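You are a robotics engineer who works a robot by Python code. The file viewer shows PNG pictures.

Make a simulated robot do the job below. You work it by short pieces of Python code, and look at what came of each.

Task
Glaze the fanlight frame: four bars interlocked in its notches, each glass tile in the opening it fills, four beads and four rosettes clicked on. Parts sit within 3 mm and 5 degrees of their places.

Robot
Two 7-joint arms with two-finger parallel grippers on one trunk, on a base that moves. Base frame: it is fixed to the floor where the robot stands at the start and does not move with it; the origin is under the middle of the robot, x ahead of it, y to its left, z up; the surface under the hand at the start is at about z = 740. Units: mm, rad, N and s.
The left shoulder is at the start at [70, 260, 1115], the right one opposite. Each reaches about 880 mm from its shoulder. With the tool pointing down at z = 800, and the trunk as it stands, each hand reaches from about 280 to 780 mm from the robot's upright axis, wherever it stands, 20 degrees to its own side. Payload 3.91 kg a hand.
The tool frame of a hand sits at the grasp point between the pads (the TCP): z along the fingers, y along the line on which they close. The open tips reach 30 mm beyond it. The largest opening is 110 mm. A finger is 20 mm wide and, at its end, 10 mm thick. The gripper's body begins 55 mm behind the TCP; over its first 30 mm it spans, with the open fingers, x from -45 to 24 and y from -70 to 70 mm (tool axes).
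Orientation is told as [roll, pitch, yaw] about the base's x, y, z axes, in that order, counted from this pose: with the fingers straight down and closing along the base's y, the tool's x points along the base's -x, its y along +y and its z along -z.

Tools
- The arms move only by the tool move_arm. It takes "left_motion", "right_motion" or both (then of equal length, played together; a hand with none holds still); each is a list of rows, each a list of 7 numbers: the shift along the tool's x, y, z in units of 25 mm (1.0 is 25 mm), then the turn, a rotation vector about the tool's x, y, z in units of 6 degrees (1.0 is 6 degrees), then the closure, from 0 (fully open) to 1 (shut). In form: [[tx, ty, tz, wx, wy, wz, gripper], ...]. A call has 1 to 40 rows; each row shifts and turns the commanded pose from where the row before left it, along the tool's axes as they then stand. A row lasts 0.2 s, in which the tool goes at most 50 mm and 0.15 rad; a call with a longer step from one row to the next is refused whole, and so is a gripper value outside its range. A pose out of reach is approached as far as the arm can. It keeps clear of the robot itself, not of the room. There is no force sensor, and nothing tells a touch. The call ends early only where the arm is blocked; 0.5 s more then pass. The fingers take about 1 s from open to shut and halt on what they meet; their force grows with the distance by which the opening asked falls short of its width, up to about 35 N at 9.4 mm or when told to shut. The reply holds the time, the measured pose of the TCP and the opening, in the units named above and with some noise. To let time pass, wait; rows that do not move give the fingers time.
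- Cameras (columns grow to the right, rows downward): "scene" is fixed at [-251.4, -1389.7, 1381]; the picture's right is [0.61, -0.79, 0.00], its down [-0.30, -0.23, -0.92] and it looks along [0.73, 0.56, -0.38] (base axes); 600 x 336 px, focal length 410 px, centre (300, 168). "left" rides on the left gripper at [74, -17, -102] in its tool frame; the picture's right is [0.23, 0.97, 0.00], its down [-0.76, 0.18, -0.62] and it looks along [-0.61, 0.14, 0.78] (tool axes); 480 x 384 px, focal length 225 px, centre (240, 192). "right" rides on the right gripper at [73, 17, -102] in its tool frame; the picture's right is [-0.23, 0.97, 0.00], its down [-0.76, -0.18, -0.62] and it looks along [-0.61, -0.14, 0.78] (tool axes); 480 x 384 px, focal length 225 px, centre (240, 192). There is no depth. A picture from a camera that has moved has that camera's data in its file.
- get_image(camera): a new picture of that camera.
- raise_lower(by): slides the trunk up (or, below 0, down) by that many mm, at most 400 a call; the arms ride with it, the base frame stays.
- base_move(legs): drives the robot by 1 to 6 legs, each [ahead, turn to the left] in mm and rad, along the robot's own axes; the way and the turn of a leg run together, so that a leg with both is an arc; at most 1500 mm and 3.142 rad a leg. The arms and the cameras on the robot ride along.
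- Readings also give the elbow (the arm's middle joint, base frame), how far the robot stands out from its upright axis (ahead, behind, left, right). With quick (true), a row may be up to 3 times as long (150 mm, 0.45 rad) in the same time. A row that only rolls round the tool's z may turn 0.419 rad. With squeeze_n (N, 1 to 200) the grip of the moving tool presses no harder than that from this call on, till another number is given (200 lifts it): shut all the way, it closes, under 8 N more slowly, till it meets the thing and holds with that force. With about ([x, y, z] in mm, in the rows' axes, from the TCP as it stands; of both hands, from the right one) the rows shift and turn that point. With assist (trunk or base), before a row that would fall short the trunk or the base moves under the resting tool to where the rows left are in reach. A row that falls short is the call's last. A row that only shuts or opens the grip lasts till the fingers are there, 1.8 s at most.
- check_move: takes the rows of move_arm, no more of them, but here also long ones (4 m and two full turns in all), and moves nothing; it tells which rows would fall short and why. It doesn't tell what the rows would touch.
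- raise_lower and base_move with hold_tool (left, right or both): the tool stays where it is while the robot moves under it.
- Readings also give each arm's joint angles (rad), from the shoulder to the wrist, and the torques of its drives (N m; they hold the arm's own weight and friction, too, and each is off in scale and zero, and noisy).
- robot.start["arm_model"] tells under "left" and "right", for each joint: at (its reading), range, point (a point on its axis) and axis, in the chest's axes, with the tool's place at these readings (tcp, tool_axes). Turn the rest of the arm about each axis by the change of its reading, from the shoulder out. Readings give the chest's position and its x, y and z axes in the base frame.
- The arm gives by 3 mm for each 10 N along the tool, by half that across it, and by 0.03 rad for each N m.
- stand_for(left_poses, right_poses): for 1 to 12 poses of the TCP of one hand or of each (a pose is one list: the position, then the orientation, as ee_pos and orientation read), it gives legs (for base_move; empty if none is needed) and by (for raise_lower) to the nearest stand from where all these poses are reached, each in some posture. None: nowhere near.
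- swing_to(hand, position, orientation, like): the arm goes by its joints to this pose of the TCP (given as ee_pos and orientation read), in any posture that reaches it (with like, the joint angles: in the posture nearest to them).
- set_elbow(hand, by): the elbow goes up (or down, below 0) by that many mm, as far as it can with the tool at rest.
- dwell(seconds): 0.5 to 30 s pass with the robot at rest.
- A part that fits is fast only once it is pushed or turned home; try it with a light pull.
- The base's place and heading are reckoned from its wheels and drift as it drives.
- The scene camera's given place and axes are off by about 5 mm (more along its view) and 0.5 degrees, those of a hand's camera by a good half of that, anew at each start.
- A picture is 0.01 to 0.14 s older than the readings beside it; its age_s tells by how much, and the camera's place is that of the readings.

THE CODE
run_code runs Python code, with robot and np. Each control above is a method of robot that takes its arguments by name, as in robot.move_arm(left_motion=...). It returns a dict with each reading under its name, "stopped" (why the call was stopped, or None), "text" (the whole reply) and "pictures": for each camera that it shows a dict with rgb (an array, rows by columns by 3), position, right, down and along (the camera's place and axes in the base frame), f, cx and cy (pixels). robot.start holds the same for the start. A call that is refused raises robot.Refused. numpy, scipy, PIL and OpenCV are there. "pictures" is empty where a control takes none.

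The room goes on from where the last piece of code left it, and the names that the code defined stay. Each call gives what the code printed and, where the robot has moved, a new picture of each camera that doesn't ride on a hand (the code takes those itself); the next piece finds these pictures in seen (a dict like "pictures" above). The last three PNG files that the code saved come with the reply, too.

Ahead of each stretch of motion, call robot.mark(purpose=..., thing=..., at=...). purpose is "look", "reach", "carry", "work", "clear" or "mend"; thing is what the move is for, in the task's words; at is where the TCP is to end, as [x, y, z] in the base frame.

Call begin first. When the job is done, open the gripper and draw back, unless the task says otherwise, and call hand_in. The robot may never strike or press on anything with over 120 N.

Request:
begin()

```text
The code runs in /workdir/runs/start0.
time: 0.0
left_ee_pos: [581.2, 125.6, 1099.5]
left_orientation: [0.0, 0.0, -0.001]
left_width: 110.0
left_joint angles: [2.248, 0.086, -2.068, 1.203, -1.461, 0.773, 2.557]
left_joint torques: [24.42, 2.8, 4.8, -3.15, -0.19, 0.2, -0.01]
left_elbow: [376.7, 265.7, 1341.8]
right_ee_pos: [571.0, -301.4, 1008.9]
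right_orientation: [-0.001, 0.0, 0.0]
right_width: 110.0
right_joint angles: [2.108, 0.545, -2.016, 1.503, -1.459, 0.463, 2.452]
right_joint torques: [23.63, -2.04, 5.8, -4.22, -0.03, -0.14, -0.05]
right_elbow: [363.2, -433.8, 1276.5]
trunk travel left (down, up): [-625.0, 315.0]
robot x, y, heading: [-2.0, -3.4, 0.004]
stands out: [635.0, 284.0, 346.0, 514.0]
chest position: [0.0, 0.6, 1115.5]
chest axes: [[1.0, 0.0, -0.0002], [0.0, 1.0, 0.0001], [0.0002, -0.0001, 1.0]]
at 0 s; pictures: scene
```

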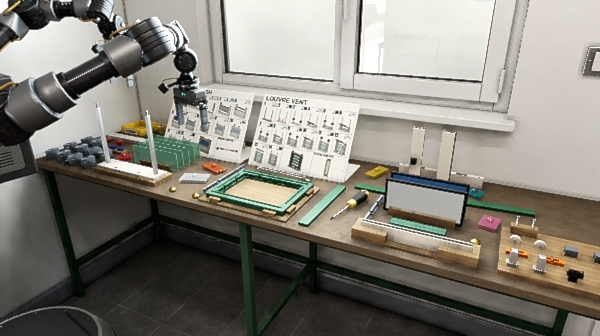

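```python
from PIL import Image
import json
print(robot.start.keys())
print(robot.start['text'])
print(json.dumps(robot.start['arm_model'],default=str))
def save(p,name,scale=2):
    im=Image.fromarray(np.asarray(p['rgb']).astype('uint8'))
    im=im.resize((im.width*scale,im.height*scale),Image.LANCZOS); im.save(name)
P0={}
for c in ['scene','left','right']:
    r=robot.get_image(camera=c)
    P0[c]=r['pictures'][c]
    print({k:v for k,v in P0[c].items() if k!='rgb'})
    save(P0[c],c+'0.png',3 if c=='scene' else 2)
```

```text
dict_keys(['stopped', 'text', 'time', 'left_ee_pos', 'left_orientation', 'left_width', 'left_joint angles', 'left_joint torques', 'left_elbow', 'right_ee_pos', 'right_orientation', 'right_width', 'right_joint angles', 'right_joint torques', 'right_elbow', 'trunk travel left (down, up)', 'robot x, y, heading', 'stands out', 'chest position', 'chest axes', 'pictures', 'arm_model'])
time: 0.0
left_ee_pos: [581.2, 125.6, 1099.5]
left_orientation: [0.0, 0.0, -0.001]
left_width: 110.0
left_joint angles: [2.248, 0.086, -2.068, 1.203, -1.461, 0.773, 2.557]
left_joint torques: [24.42, 2.8, 4.8, -3.15, -0.19, 0.2, -0.01]
left_elbow: [376.7, 265.7, 1341.8]
right_ee_pos: [571.0, -301.4, 1008.9]
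right_orientation: [-0.001, 0.0, 0.0]
right_width: 110.0
right_joint angles: [2.108, 0.545, -2.016, 1.503, -1.459, 0.463, 2.452]
right_joint torques: [23.63, -2.04, 5.8, -4.22, -0.03, -0.14, -0.05]
right_elbow: [363.2, -433.8, 1276.5]
trunk travel left (down, up): [-625.0, 315.0]
robot x, y, heading: [-2.0, -3.4, 0.004]
stands out: [635.0, 284.0, 346.0, 514.0]
chest position: [0.0, 0.6, 1115.5]
chest axes: [[1.0, 0.0, -0.0002], [0.0, 1.0, 0.0001], [0.0002, -0.0001, 1.0]]
{"left": {"at": [2.24746, 0.08587, -2.06839, 1.20306, -1.45997, 0.77405, 2.55691], "range": [[-1.15192, 2.96706], [-0.40143, 2.56563], [-2.56563, 2.56563], [0.03491, 2.51327], [-1.46608, 1.46608], [-2.00713, 2.00713], [-3.00197, 3.00197]], "point": [[69.8, 187.9, 0.1], [69.8, 260.3, 0.1], [157.9, 270.0, 70.9], [374.8, 265.6, 226.1], [535.5, 95.4, 229.5], [580.7, 125.3, 174.1], [580.7, 125.3, 119.1]], "axis": [[0.0, -1.0, 0.0001], [-0.6263, 0.0001, 0.7796], [-0.7767, -0.0858, -0.624], [0.5184, 0.4755, -0.7107], [-0.5962, -0.3948, -0.6991], [-0.5519, 0.8339, -0.0003], [-0.0002, 0.0002, 1.0]], "slides": [false, false, false, false, false, false, false], "tcp": [580.8, 125.2, -15.9], "tool_axes": [[-1.0, -0.0001, -0.0002], [-0.0001, 1.0, -0.0002], [0.0002, -0.0002, -1.0]]}, "right": {"at": [2.10853, 0.54489, -2.01533, 1.50325, -1.45997, 0.46234, 2.45254], "range": [[-1.15192, 2.96706], [-0.40143, 2.56563], [-2.56563, 2.56563], [0.03491, 2.51327], [-1.46608, 1.46608], [-2.00713, 2.00713], [-3.00197, 3.00197]], "point": [[69.8, -187.7, 0.1], [69.8, -260.0, 0.1], [153.1, -318.9, 49.9], [367.0, -432.2, 161.9], [543.9, -279.2, 152.7], [570.6, -301.2, 83.3], [570.6, -301.3, 28.3]], "axis": [[0.0, -1.0, 0.0001], [0.5124, -0.0001, -0.8587], [0.7344, -0.5182, 0.4383], [-0.2713, 0.3678, 0.8895], [0.6907, -0.5692, 0.446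], [0.6362, 0.7715, -0.0006], [-0.0004, -0.0005, -1.0]], "slides": [false, false, false, false, false, false, false], "tcp": [570.5, -301.3, -106.7], "tool_axes": [[-1.0, 0.0005, 0.0004], [0.0005, 1.0, -0.0005], [-0.0004, -0.0005, -1.0]]}}
{'position': array([ -251.4, -1389.7,  1381. ]), 'right': array([ 0.6095, -0.7928,  0.    ]), 'down': array([-0.3047, -0.2342, -0.9232]), 'along': array([ 0.7319,  0.5627, -0.3843]), 'f': 410.5, 'cx': 300.0, 'cy': 168.0, 'age_s': 0.021}
{'position': array([ 508.1,  108.8, 1200.6]), 'right': array([-0.2268,  0.9739,  0.0017]), 'down': array([0.7613, 0.1762, 0.624 ]), 'along': array([ 0.6074,  0.1427, -0.7814]), 'f': 225.4, 'cx': 240.0, 'cy': 192.0, 'age_s': 0.043}
{'position': array([ 497.4, -285.1, 1110.1]), 'right': array([ 2.267e-01,  9.739e-01, -1.000e-04]), 'down': array([ 0.7616, -0.1773,  0.6234]), 'along': array([ 0.6071, -0.1414, -0.782 ]), 'f': 225.4, 'cx': 240.0, 'cy': 192.0, 'age_s': 0.028}
at 0 s; pictures: scene0.png, left0.png, right0.png
```

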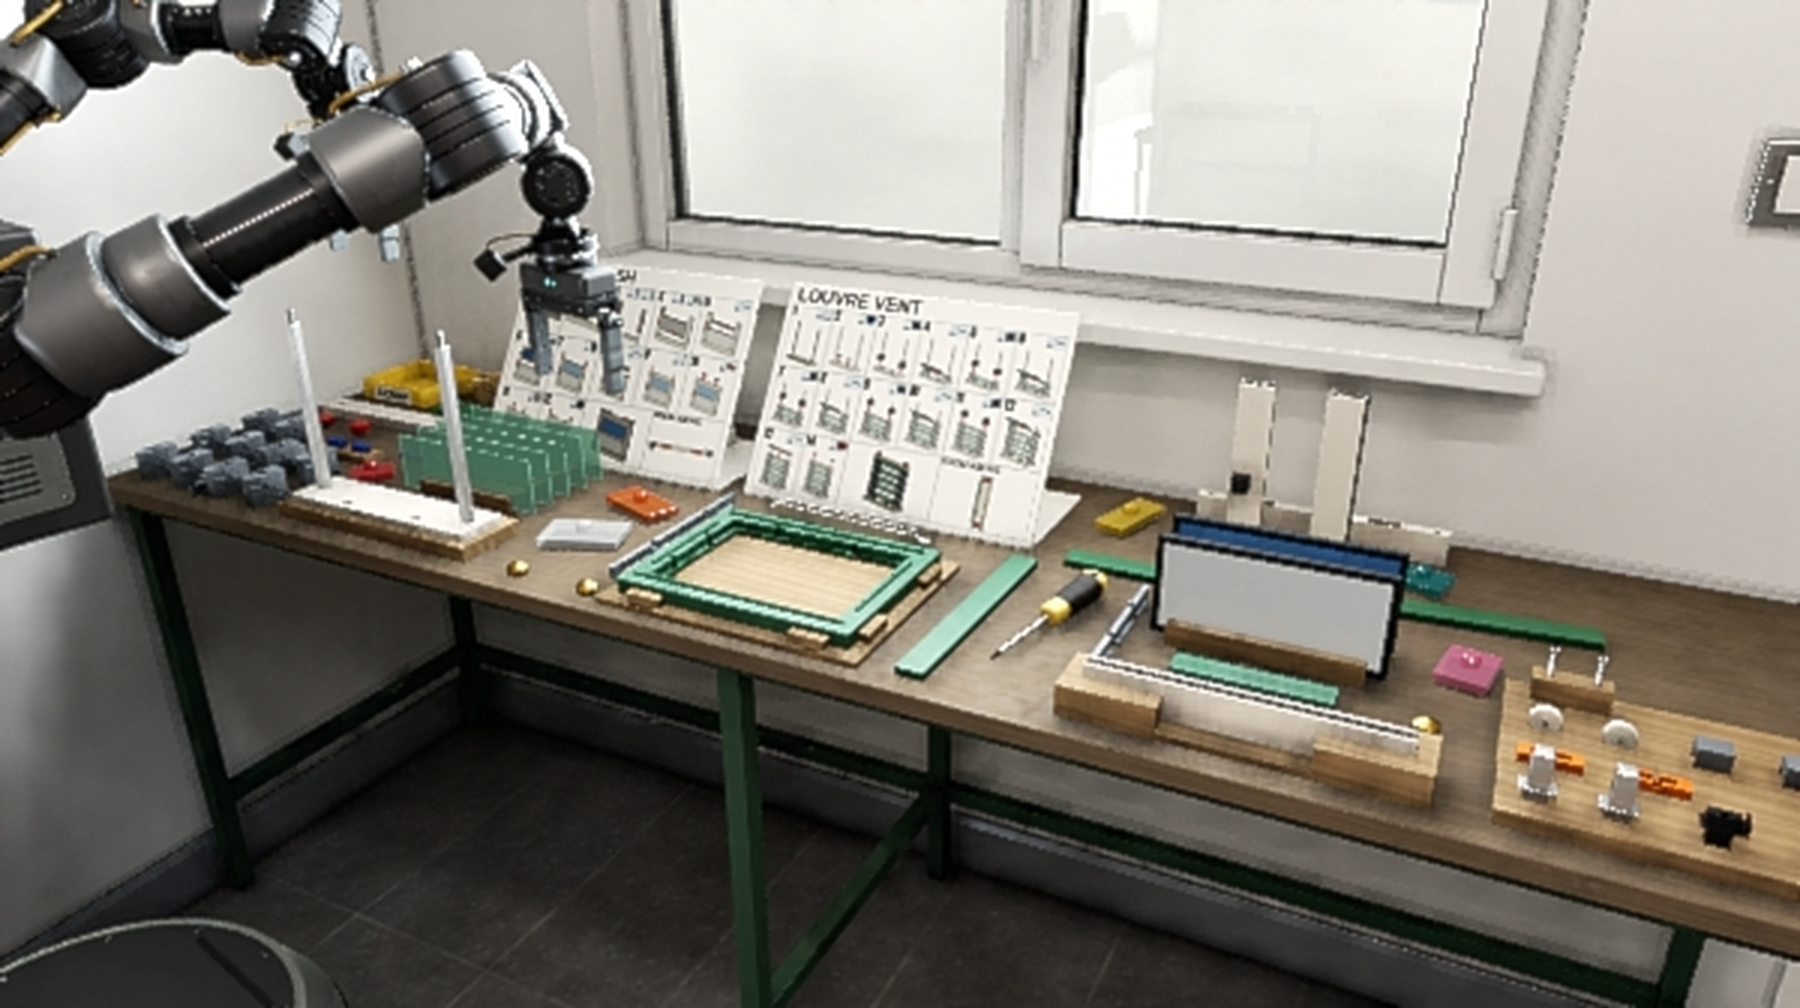

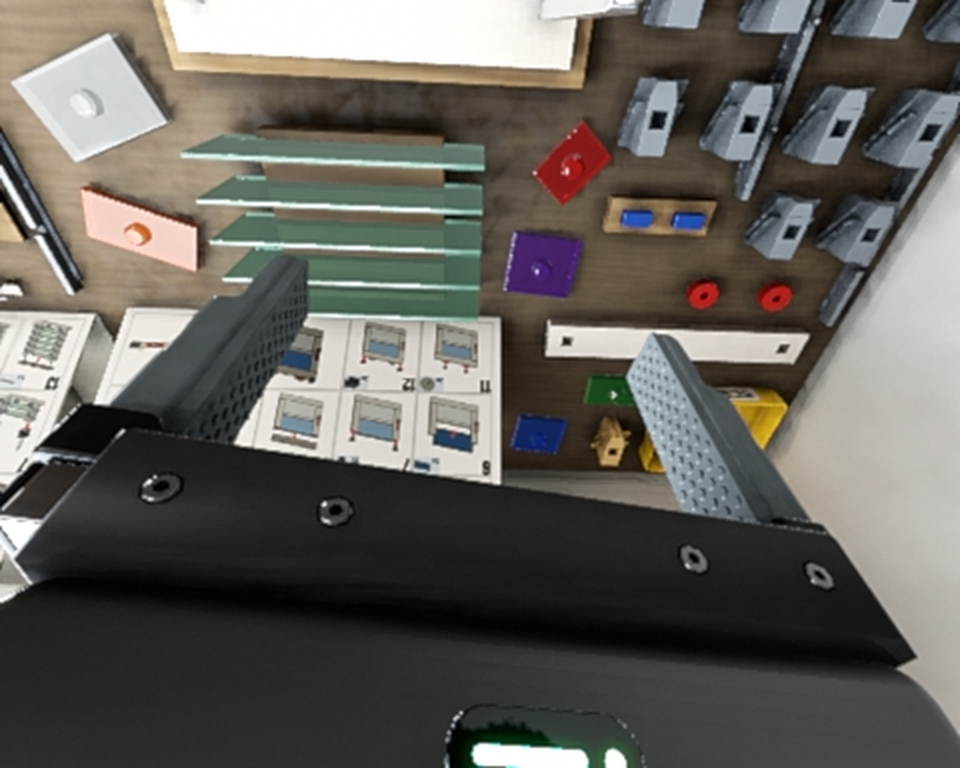

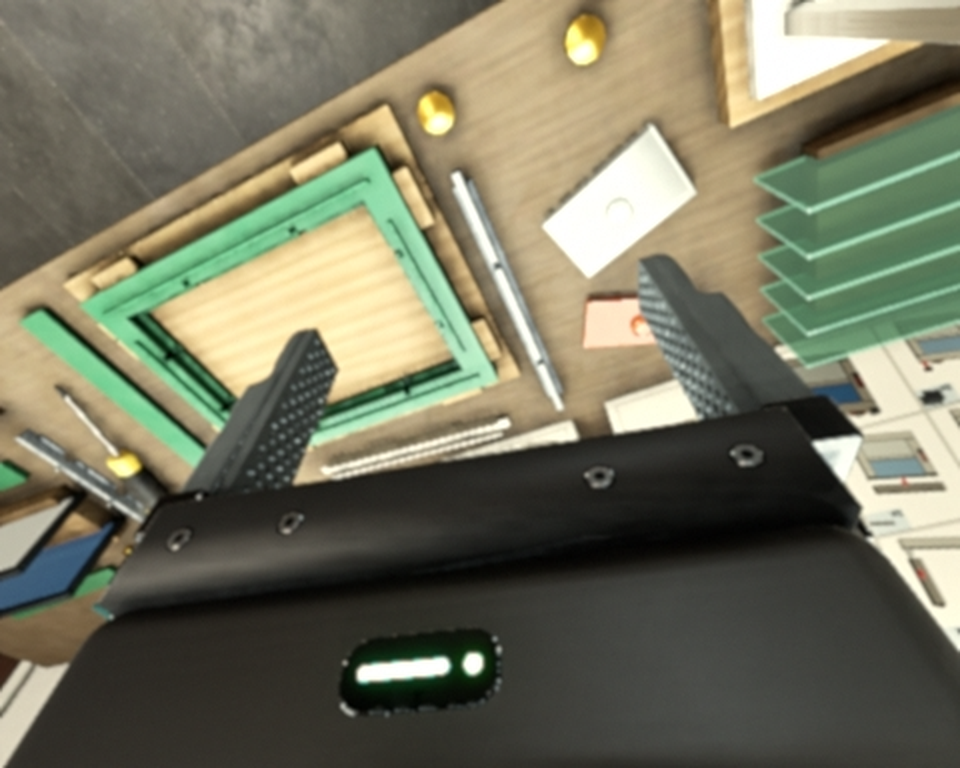

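```python
import cv2
from scipy.spatial.transform import Rotation as Rot
def proj(p,X):
    X=np.asarray(X,float); d=X-np.asarray(p['position'])
    z=d@np.asarray(p['along']); 
    return np.stack([p['cx']+p['f']*(d@np.asarray(p['right']))/z, p['cy']+p['f']*(d@np.asarray(p['down']))/z],-1)
def ray(p,u,v):
    return np.asarray(p['along'])+np.asarray(p['right'])*(u-p['cx'])/p['f']+np.asarray(p['down'])*(v-p['cy'])/p['f']
def back(p,u,v,z=740):
    r=ray(p,u,v); o=np.asarray(p['position']); return o+r*(z-o[2])/r[2]
def ortho(p,x0,x1,y0,y1,z=740,s=1.0,grid=50):
    # picture up = +x, picture left = +y ; s px per mm
    xs=np.arange(x1,x0,-1/s); ys=np.arange(y1,y0,-1/s)
    X,Y=np.meshgrid(xs,ys,indexing='ij')
    W=np.stack([X,Y,np.full_like(X,z)],-1)
    uv=proj(p,W).astype('float32')
    zz=(W-p['position'])@p['along']
    uv[zz<1]=-100
    im=cv2.remap(np.asarray(p['rgb']).astype('uint8'),uv[...,0]-0.5,uv[...,1]-0.5,cv2.INTER_CUBIC)
    im=np.ascontiguousarray(im)
    if grid:
        for x in np.arange(np.ceil(x0/grid)*grid,x1,grid):
            r=int(round((x1-x)*s)); cv2.line(im,(0,r),(12,r),(255,255,0),1); cv2.putText(im,str(int(x)),(14,r+4),0,0.4,(255,255,0),1)
            for y in np.arange(np.ceil(y0/grid)*grid,y1,grid):
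                c=int(round((y1-y)*s)); cv2.drawMarker(im,(c,r),(255,0,255),0,5,1)
        for y in np.arange(np.ceil(y0/grid)*grid,y1,grid):
            c=int(round((y1-y)*s)); cv2.line(im,(c,0),(c,10),(255,255,0),1); cv2.putText(im,str(int(y)),(c-14,22),0,0.4,(255,255,0),1)
    return im
def sv(im,name): Image.fromarray(im).save(name)
sv(ortho(P0['scene'],250,1200,-1500,500,s=0.9,grid=100),'a.png')
sv(ortho(P0['left'],350,1150,-300,700,s=1.3,grid=100),'b.png')
sv(ortho(P0['right'],350,1050,-1000,100,s=1.3,grid=100),'c.png')
```

```text
at 0 s; pictures: a.png, b.png, c.png
```

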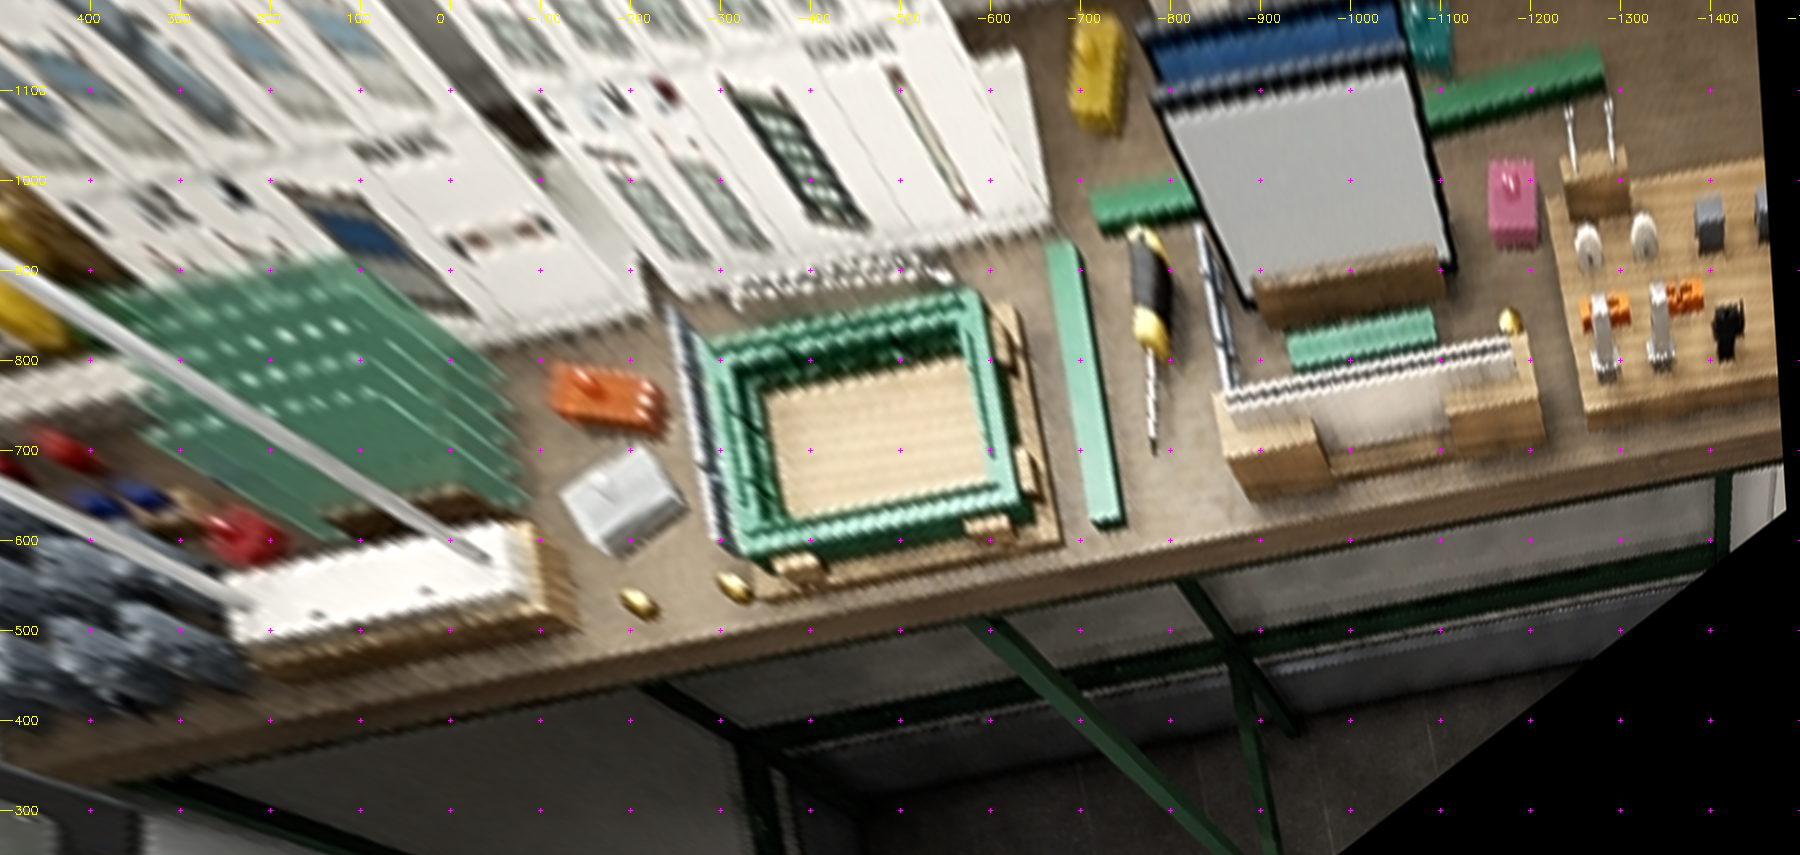

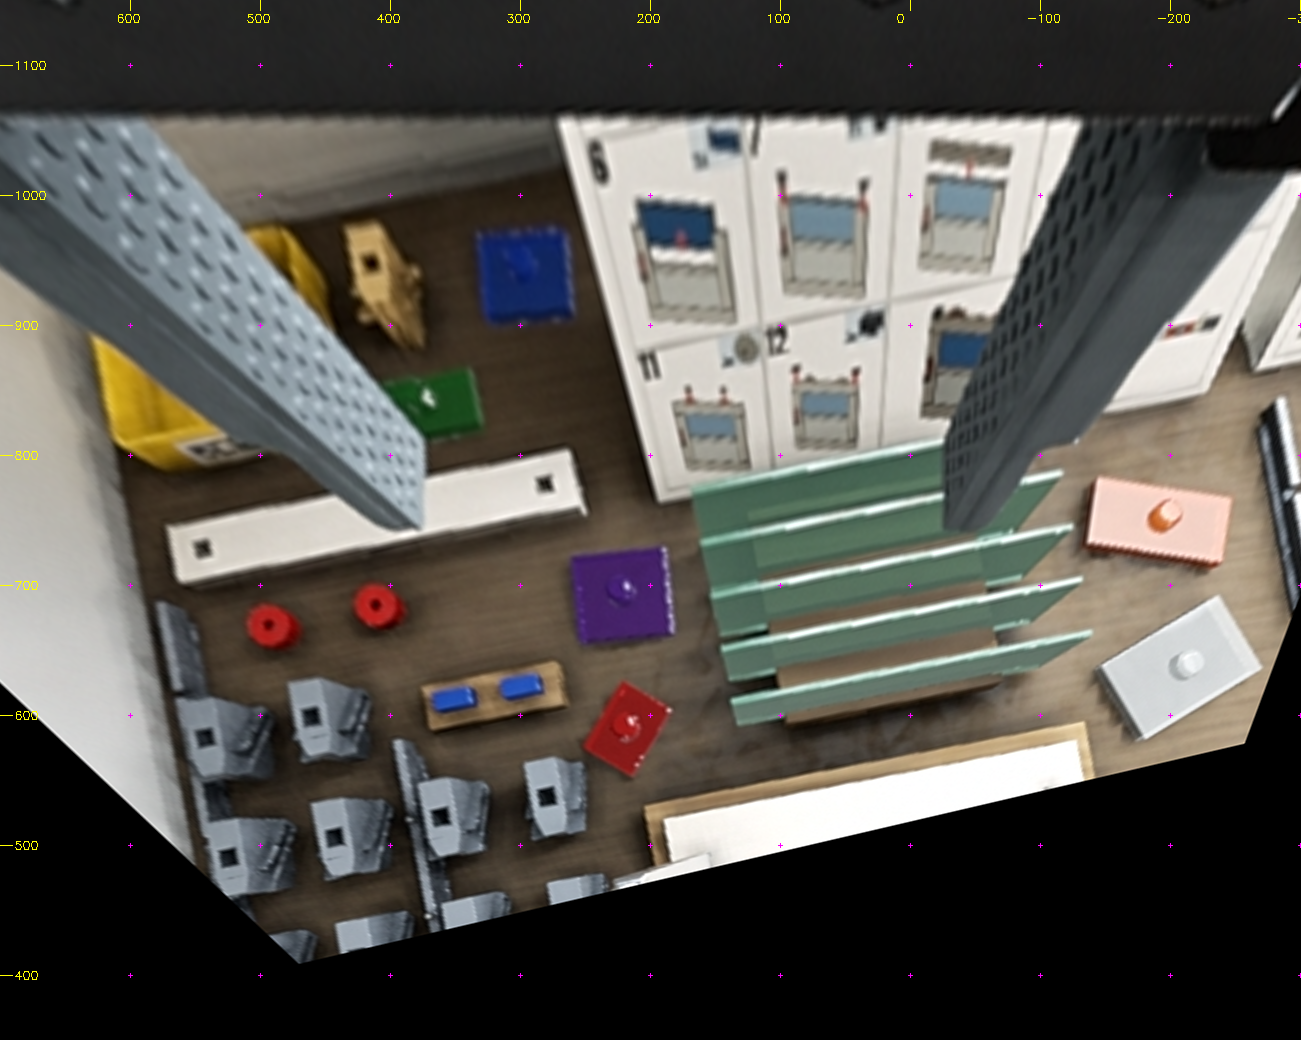

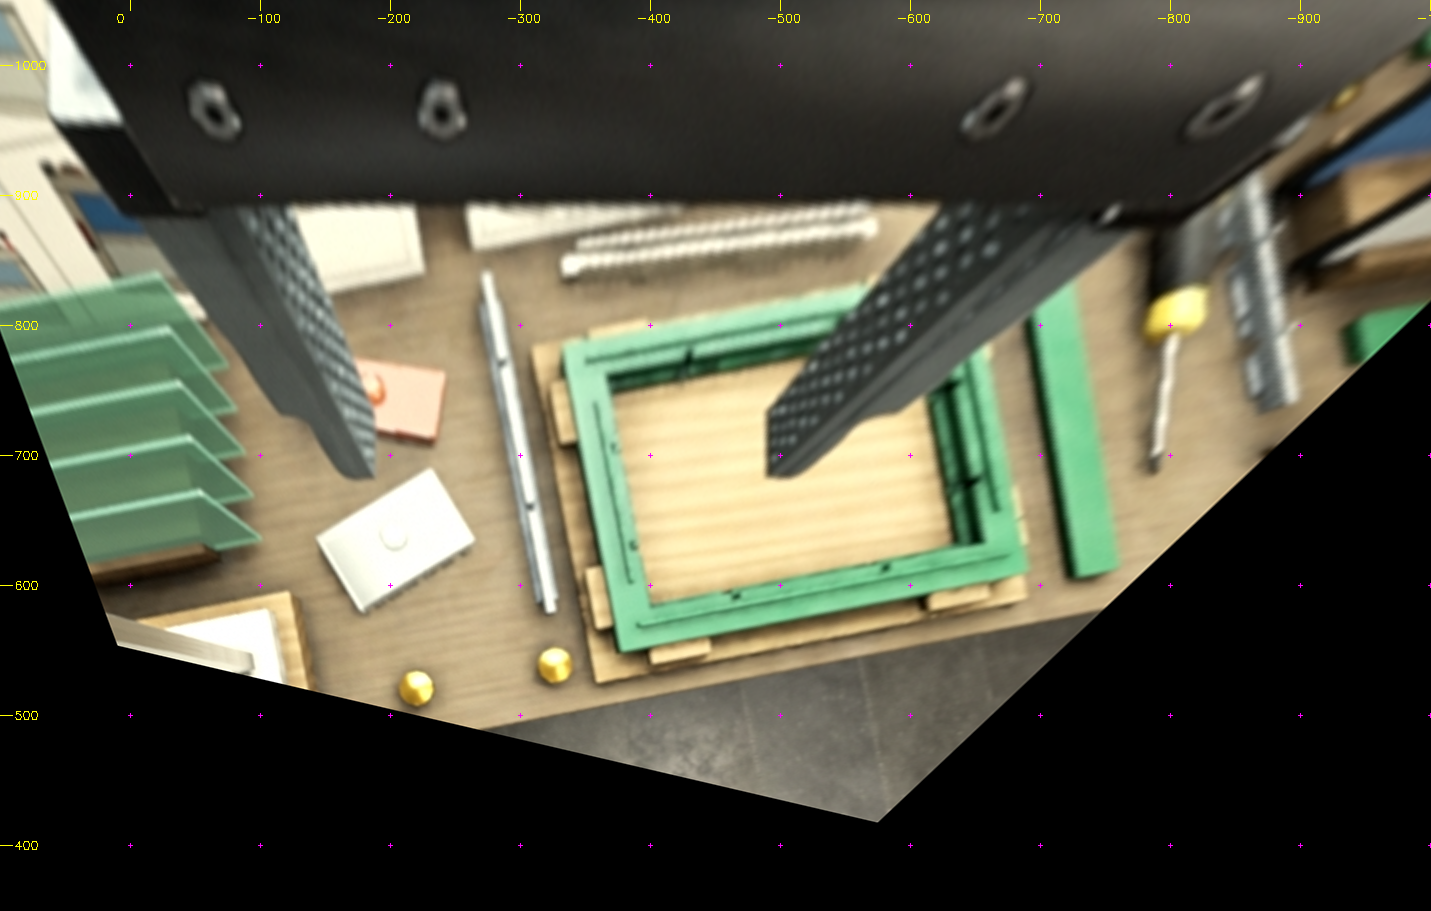

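```python
def snap(c,n=4):
    ps=[robot.get_image(camera=c)['pictures'][c] for i in range(n)]
    p=dict(ps[-1]); p['rgb']=np.mean([np.asarray(q['rgb'],float) for q in ps],0)
    for k in ['position','right','down','along']: p[k]=np.mean([q[k] for q in ps],0)
    return p
def crop(p,u0,u1,v0,v1,s=5,rot=False,gam=1.0,grid=True):
    im=np.clip(np.asarray(p['rgb'],float),0,255)[v0:v1,u0:u1]
    im=255*(im/255)**gam
    im=cv2.resize(im.astype('float32'),None,fx=s,fy=s,interpolation=cv2.INTER_CUBIC)
    im=np.clip(im,0,255).astype('uint8')
    if rot: im=np.ascontiguousarray(im[::-1,::-1])
    if grid:
        st=10 if s>=6 else 20
        for u in range((u0//st+1)*st,u1,st):
            c=int((u-u0)*s); c=im.shape[1]-c if rot else c
            cv2.line(im,(c,0),(c,8),(255,255,0),1); cv2.putText(im,str(u),(c-12,20),0,0.38,(255,0,255),1)
        for v in range((v0//st+1)*st,v1,st):
            r=int((v-v0)*s); r=im.shape[0]-r if rot else r
            cv2.line(im,(0,r),(8,r),(255,255,0),1); cv2.putText(im,str(v),(10,r+4),0,0.38,(255,0,255),1)
    return im
S0={c:snap(c,8) for c in ['scene','left','right']}
sv(crop(S0['scene'],20,250,90,230,7),'a.png')
sv(crop(S0['scene'],180,380,150,240,8),'b.png')
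sv(crop(S0['scene'],340,600,110,290,6),'c.png')
```

```text
at 0 s; pictures: a.png, b.png, c.png
```

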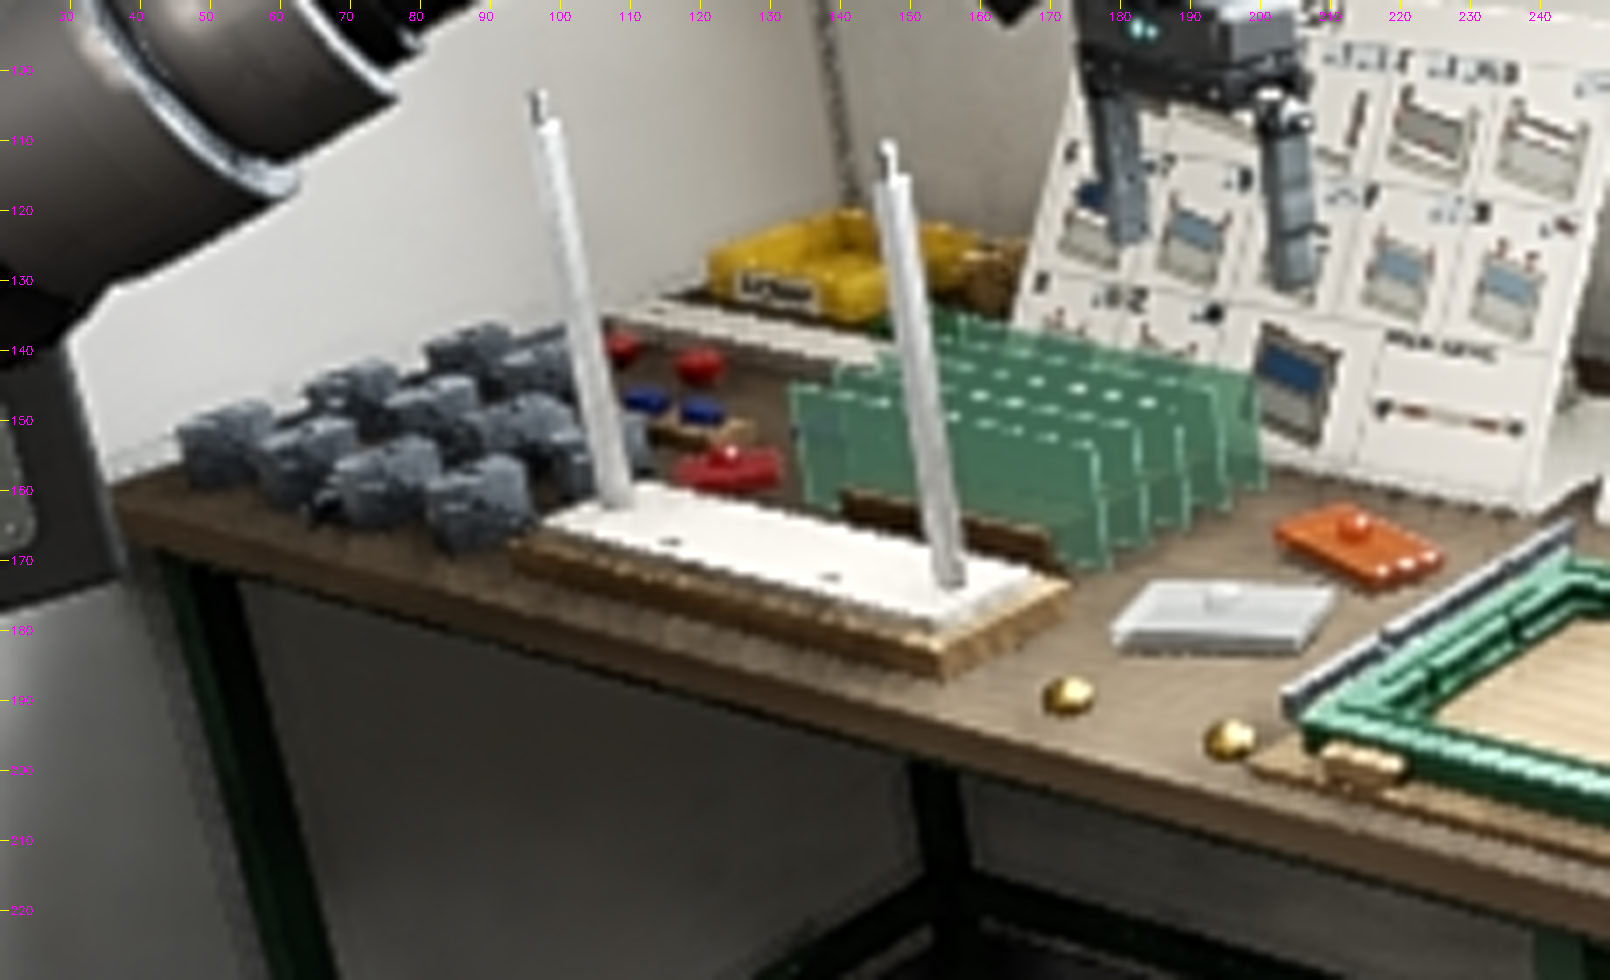

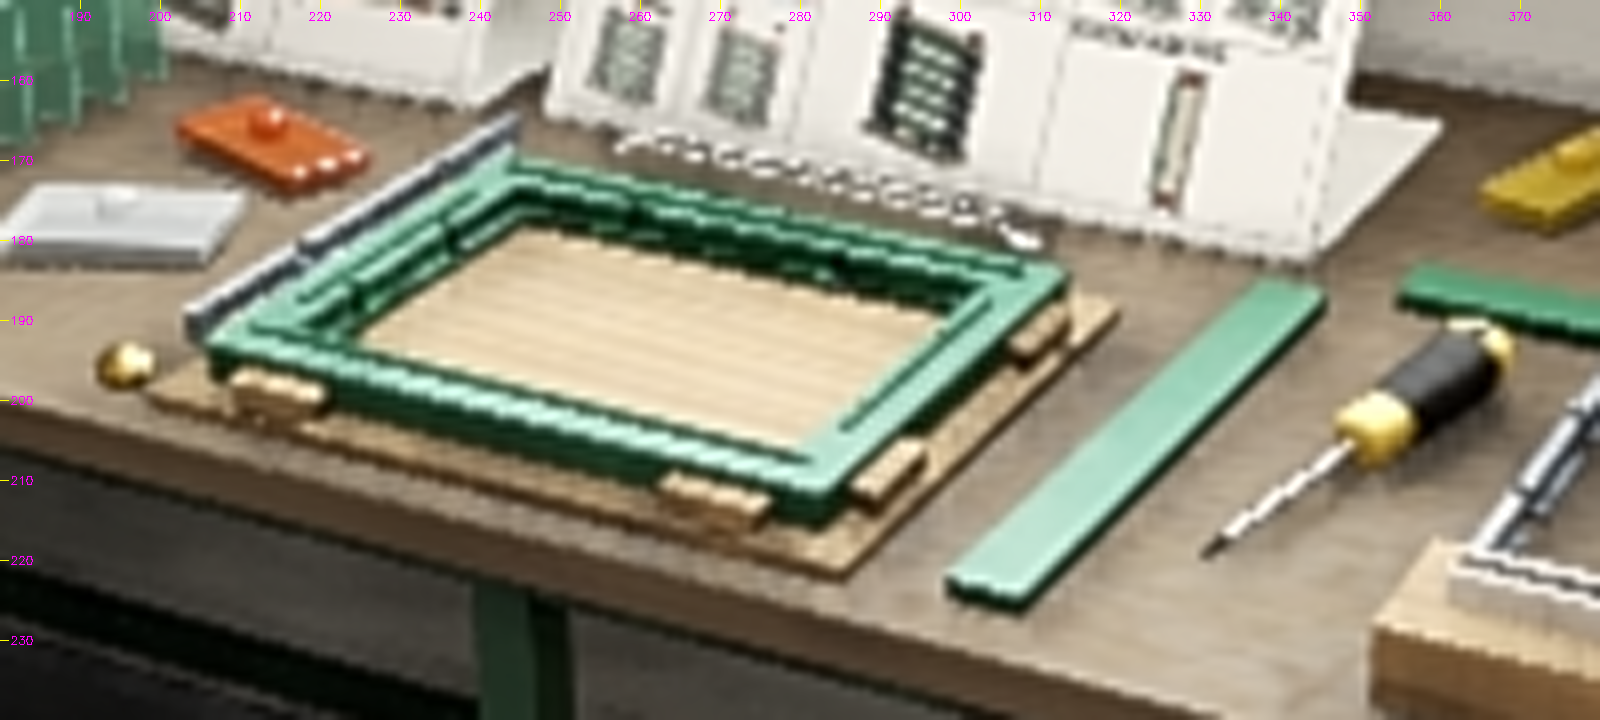

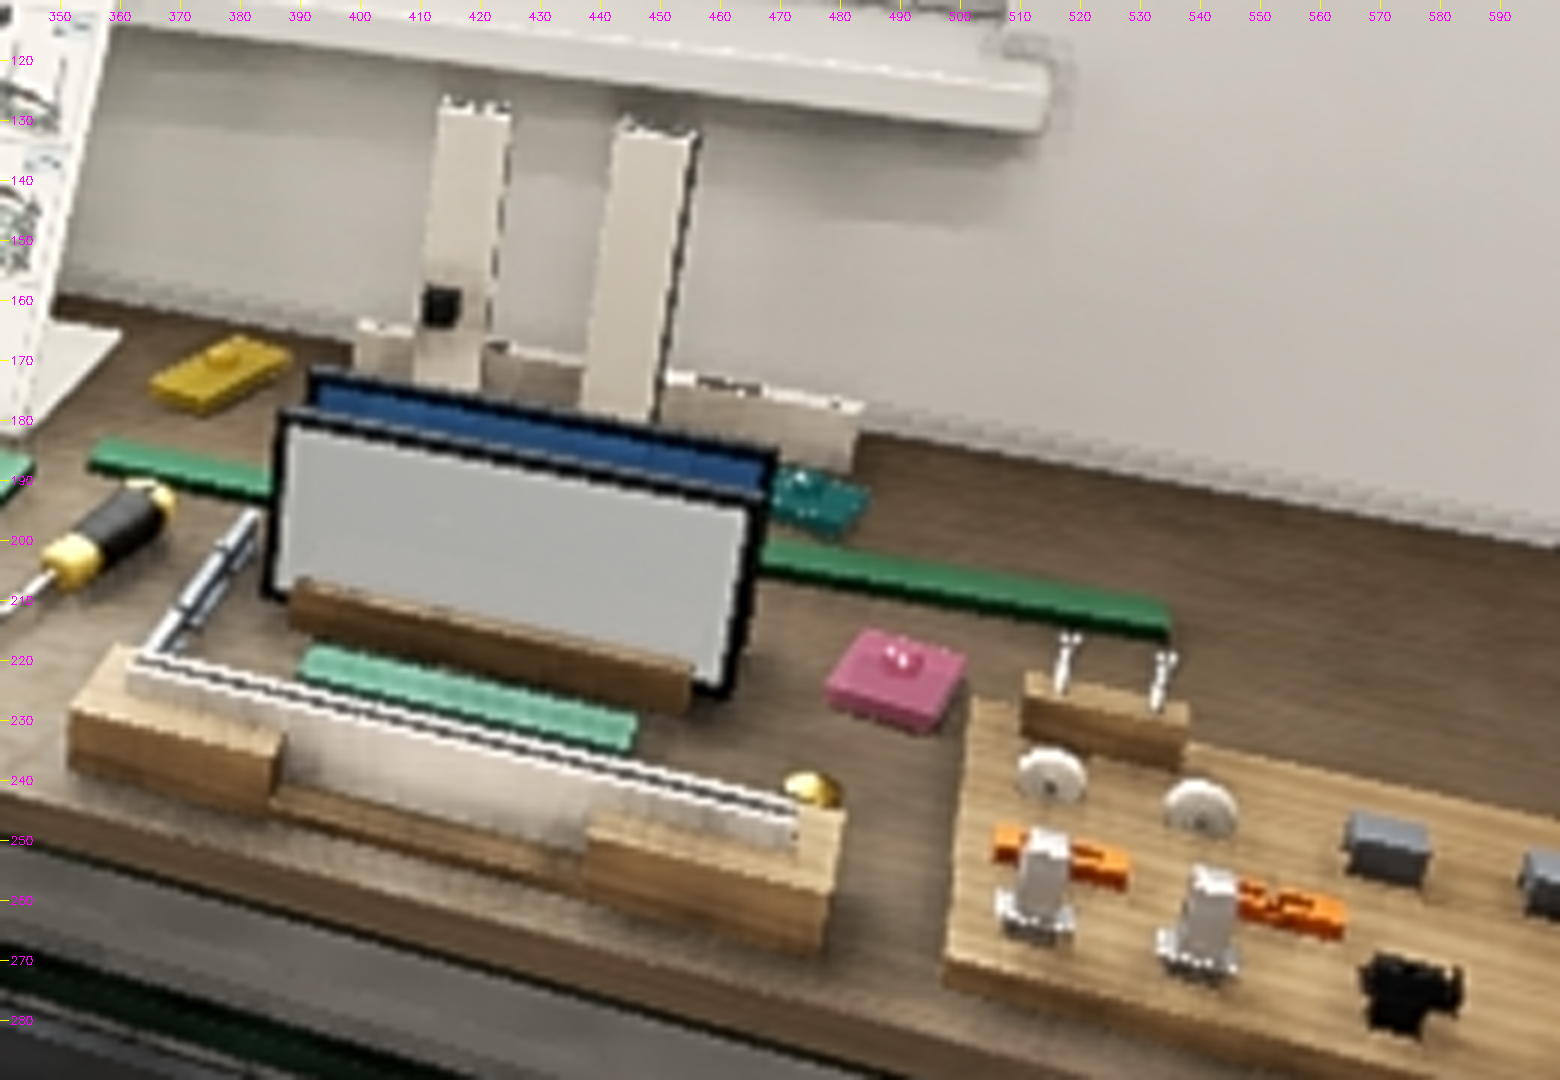

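```python
sv(crop(S0['left'],240,480,0,240,5,rot=True,gam=0.8),'a.png')
sv(crop(S0['right'],0,300,30,280,5,rot=True),'b.png')
sv(crop(S0['left'],0,150,0,200,6,rot=True),'c.png')
```

```text
at 0 s; pictures: a.png, b.png, c.png
```

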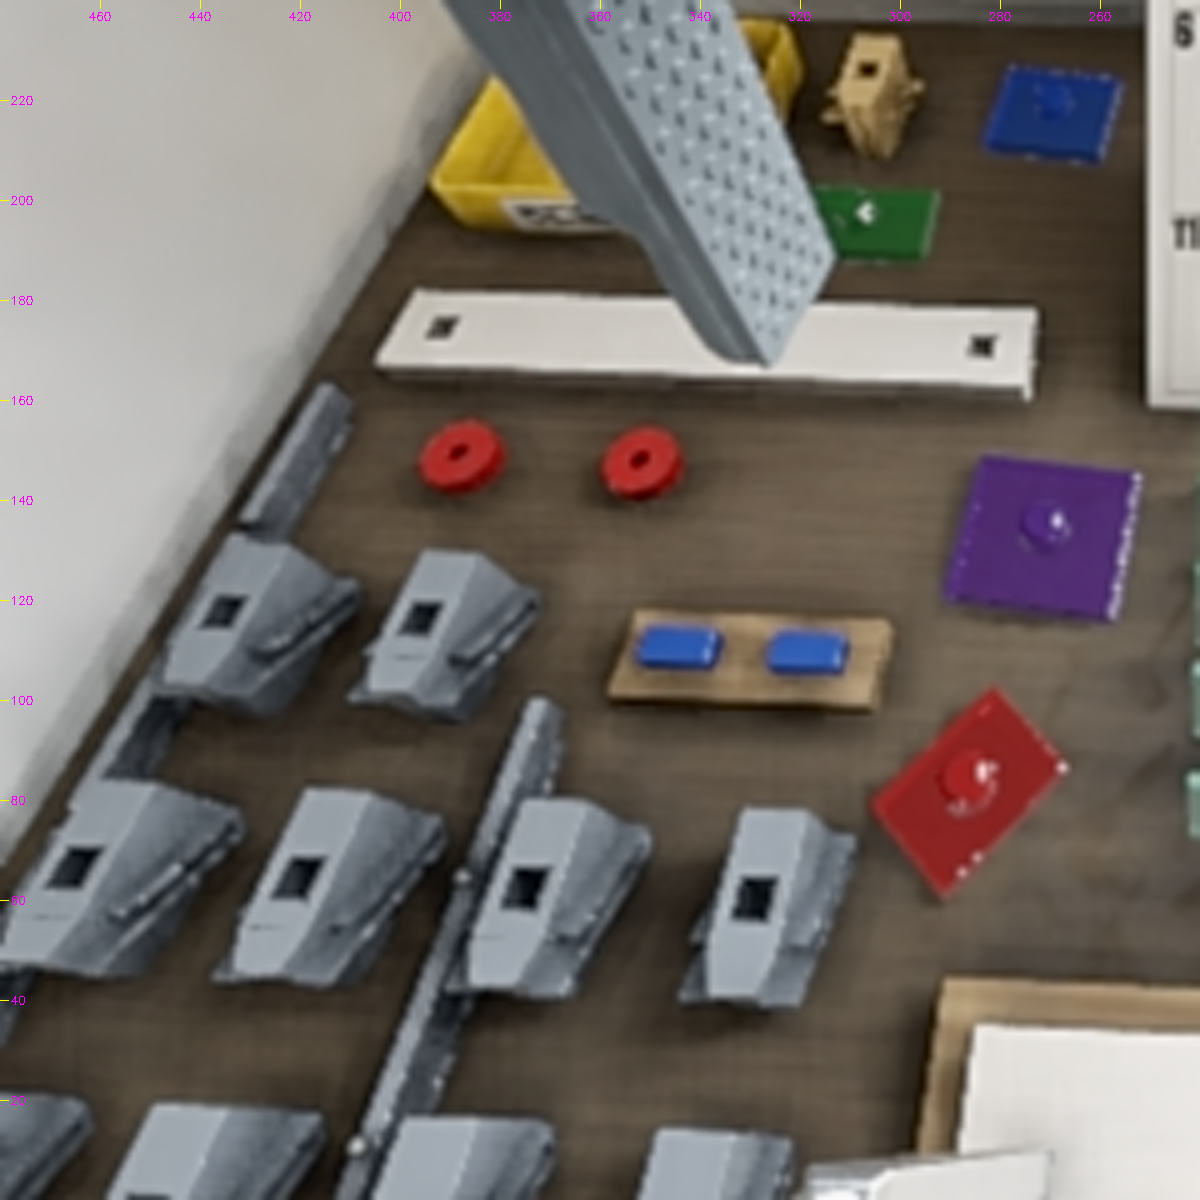

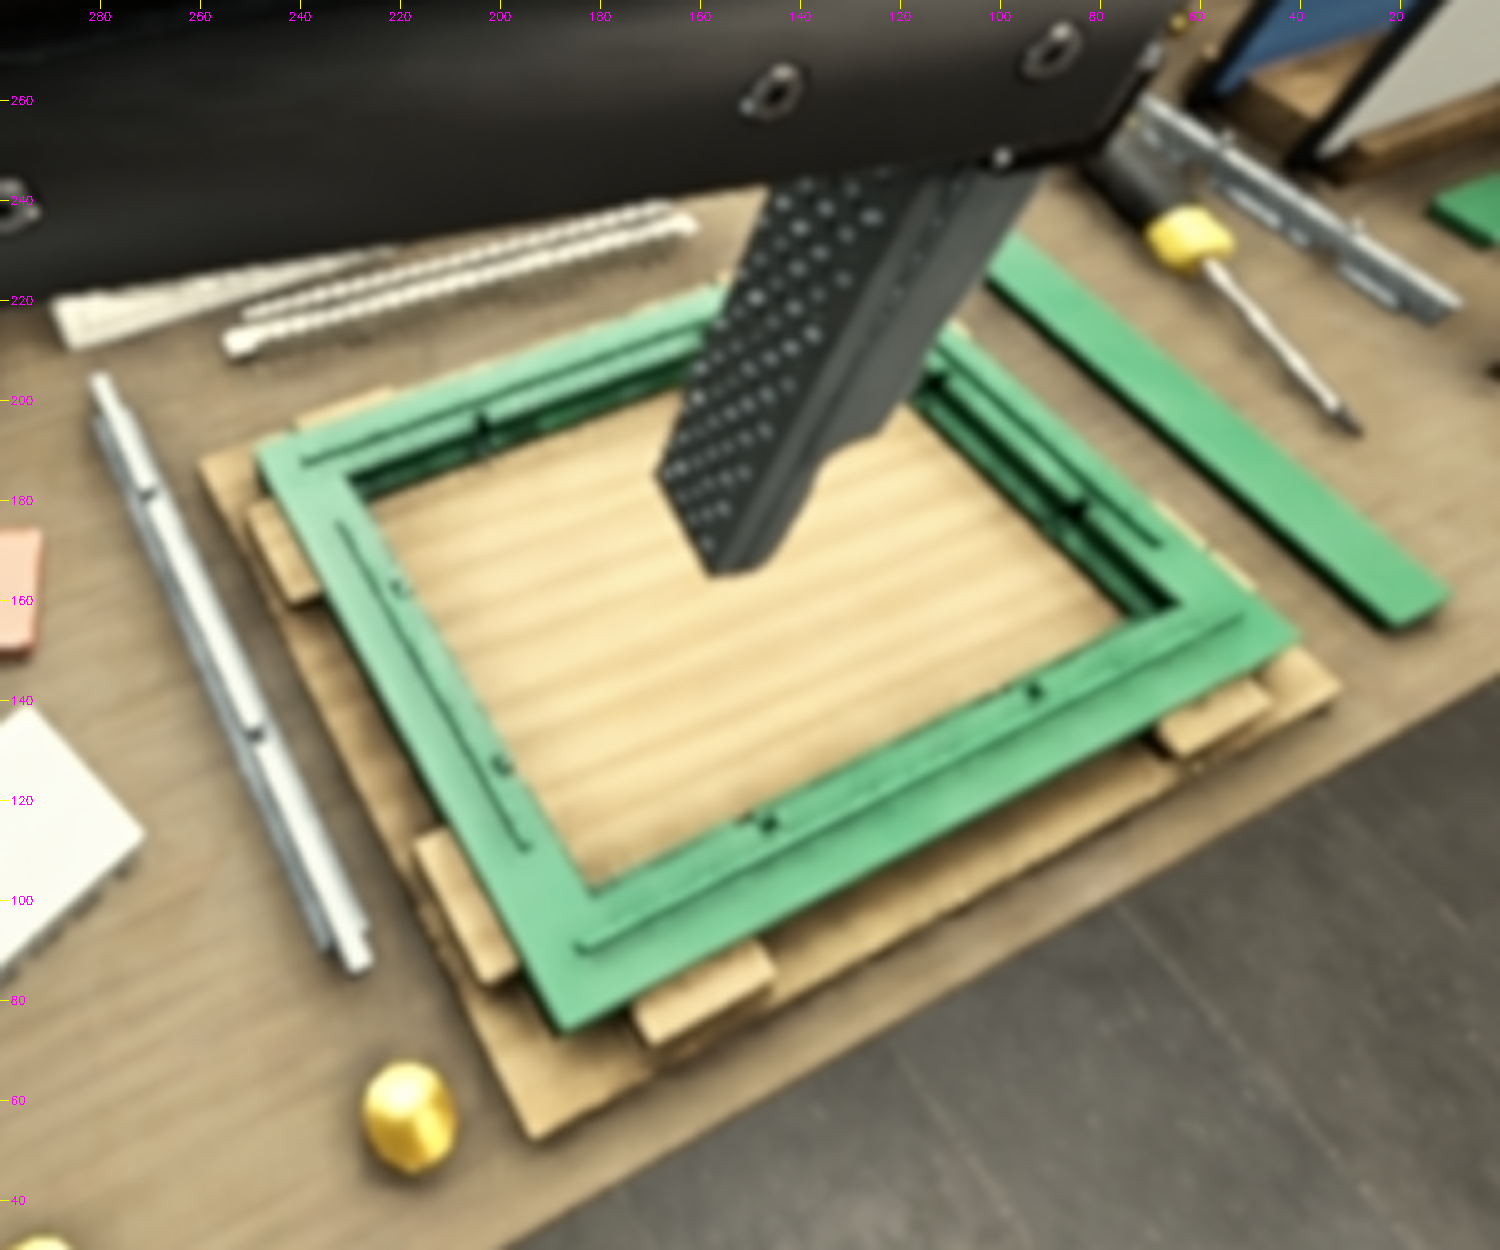

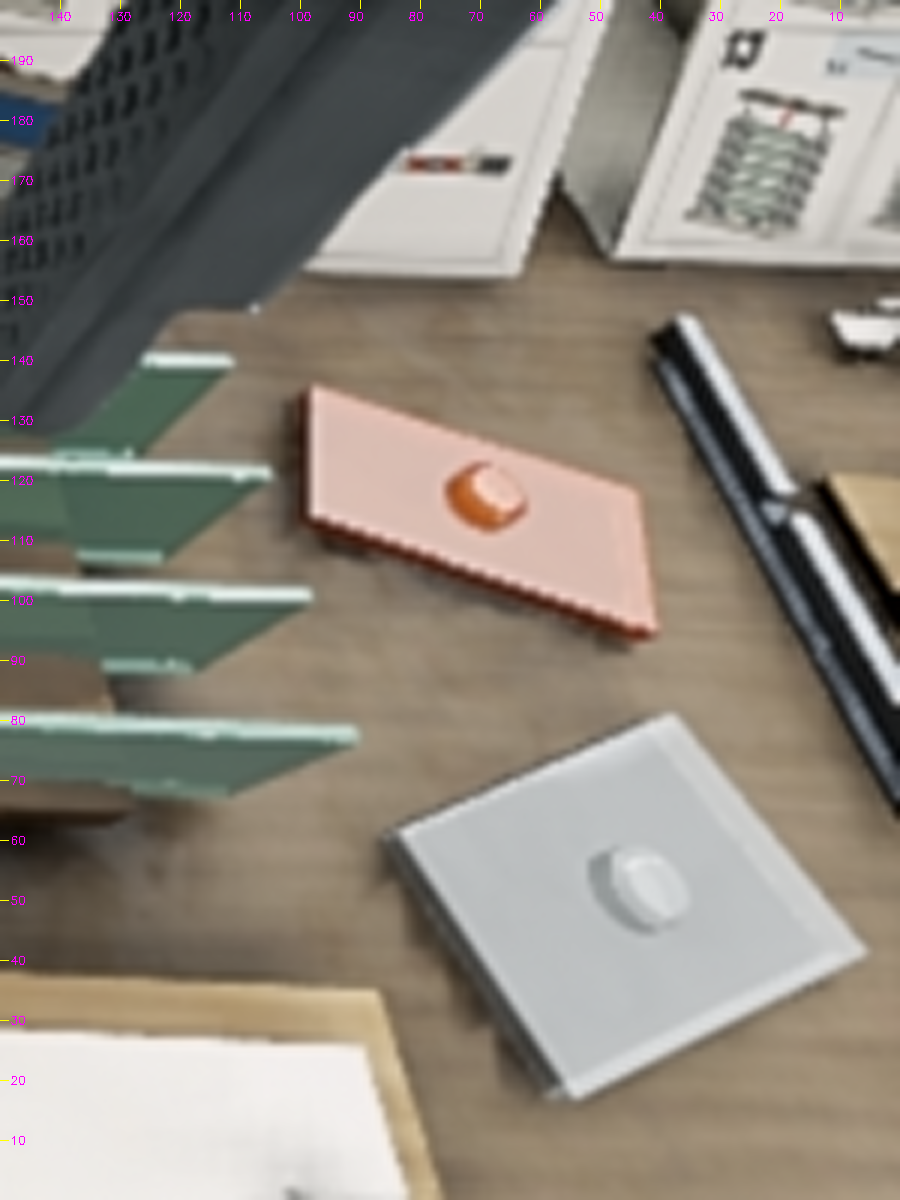

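```python
def tri(obs):
    A=np.zeros((3,3));b=np.zeros(3)
    for p,u,v in obs:
        r=ray(p,u,v); r/=np.linalg.norm(r); M=np.eye(3)-np.outer(r,r); A+=M; b+=M@p['position']
    X=np.linalg.solve(A,b)
    return X,[np.round(proj(p,X)-[u,v],1).tolist() for p,u,v in obs]
np.set_printoptions(precision=1,suppress=True,linewidth=160)
sv(crop(S0['right'],260,480,0,220,6,rot=True),'a.png')
sv(crop(S0['left'],0,330,0,250,5,rot=True),'b.png')
sv(crop(S0['scene'],0,400,0,336,4),'c.png')
```

```text
at 0 s; pictures: a.png, b.png, c.png
```

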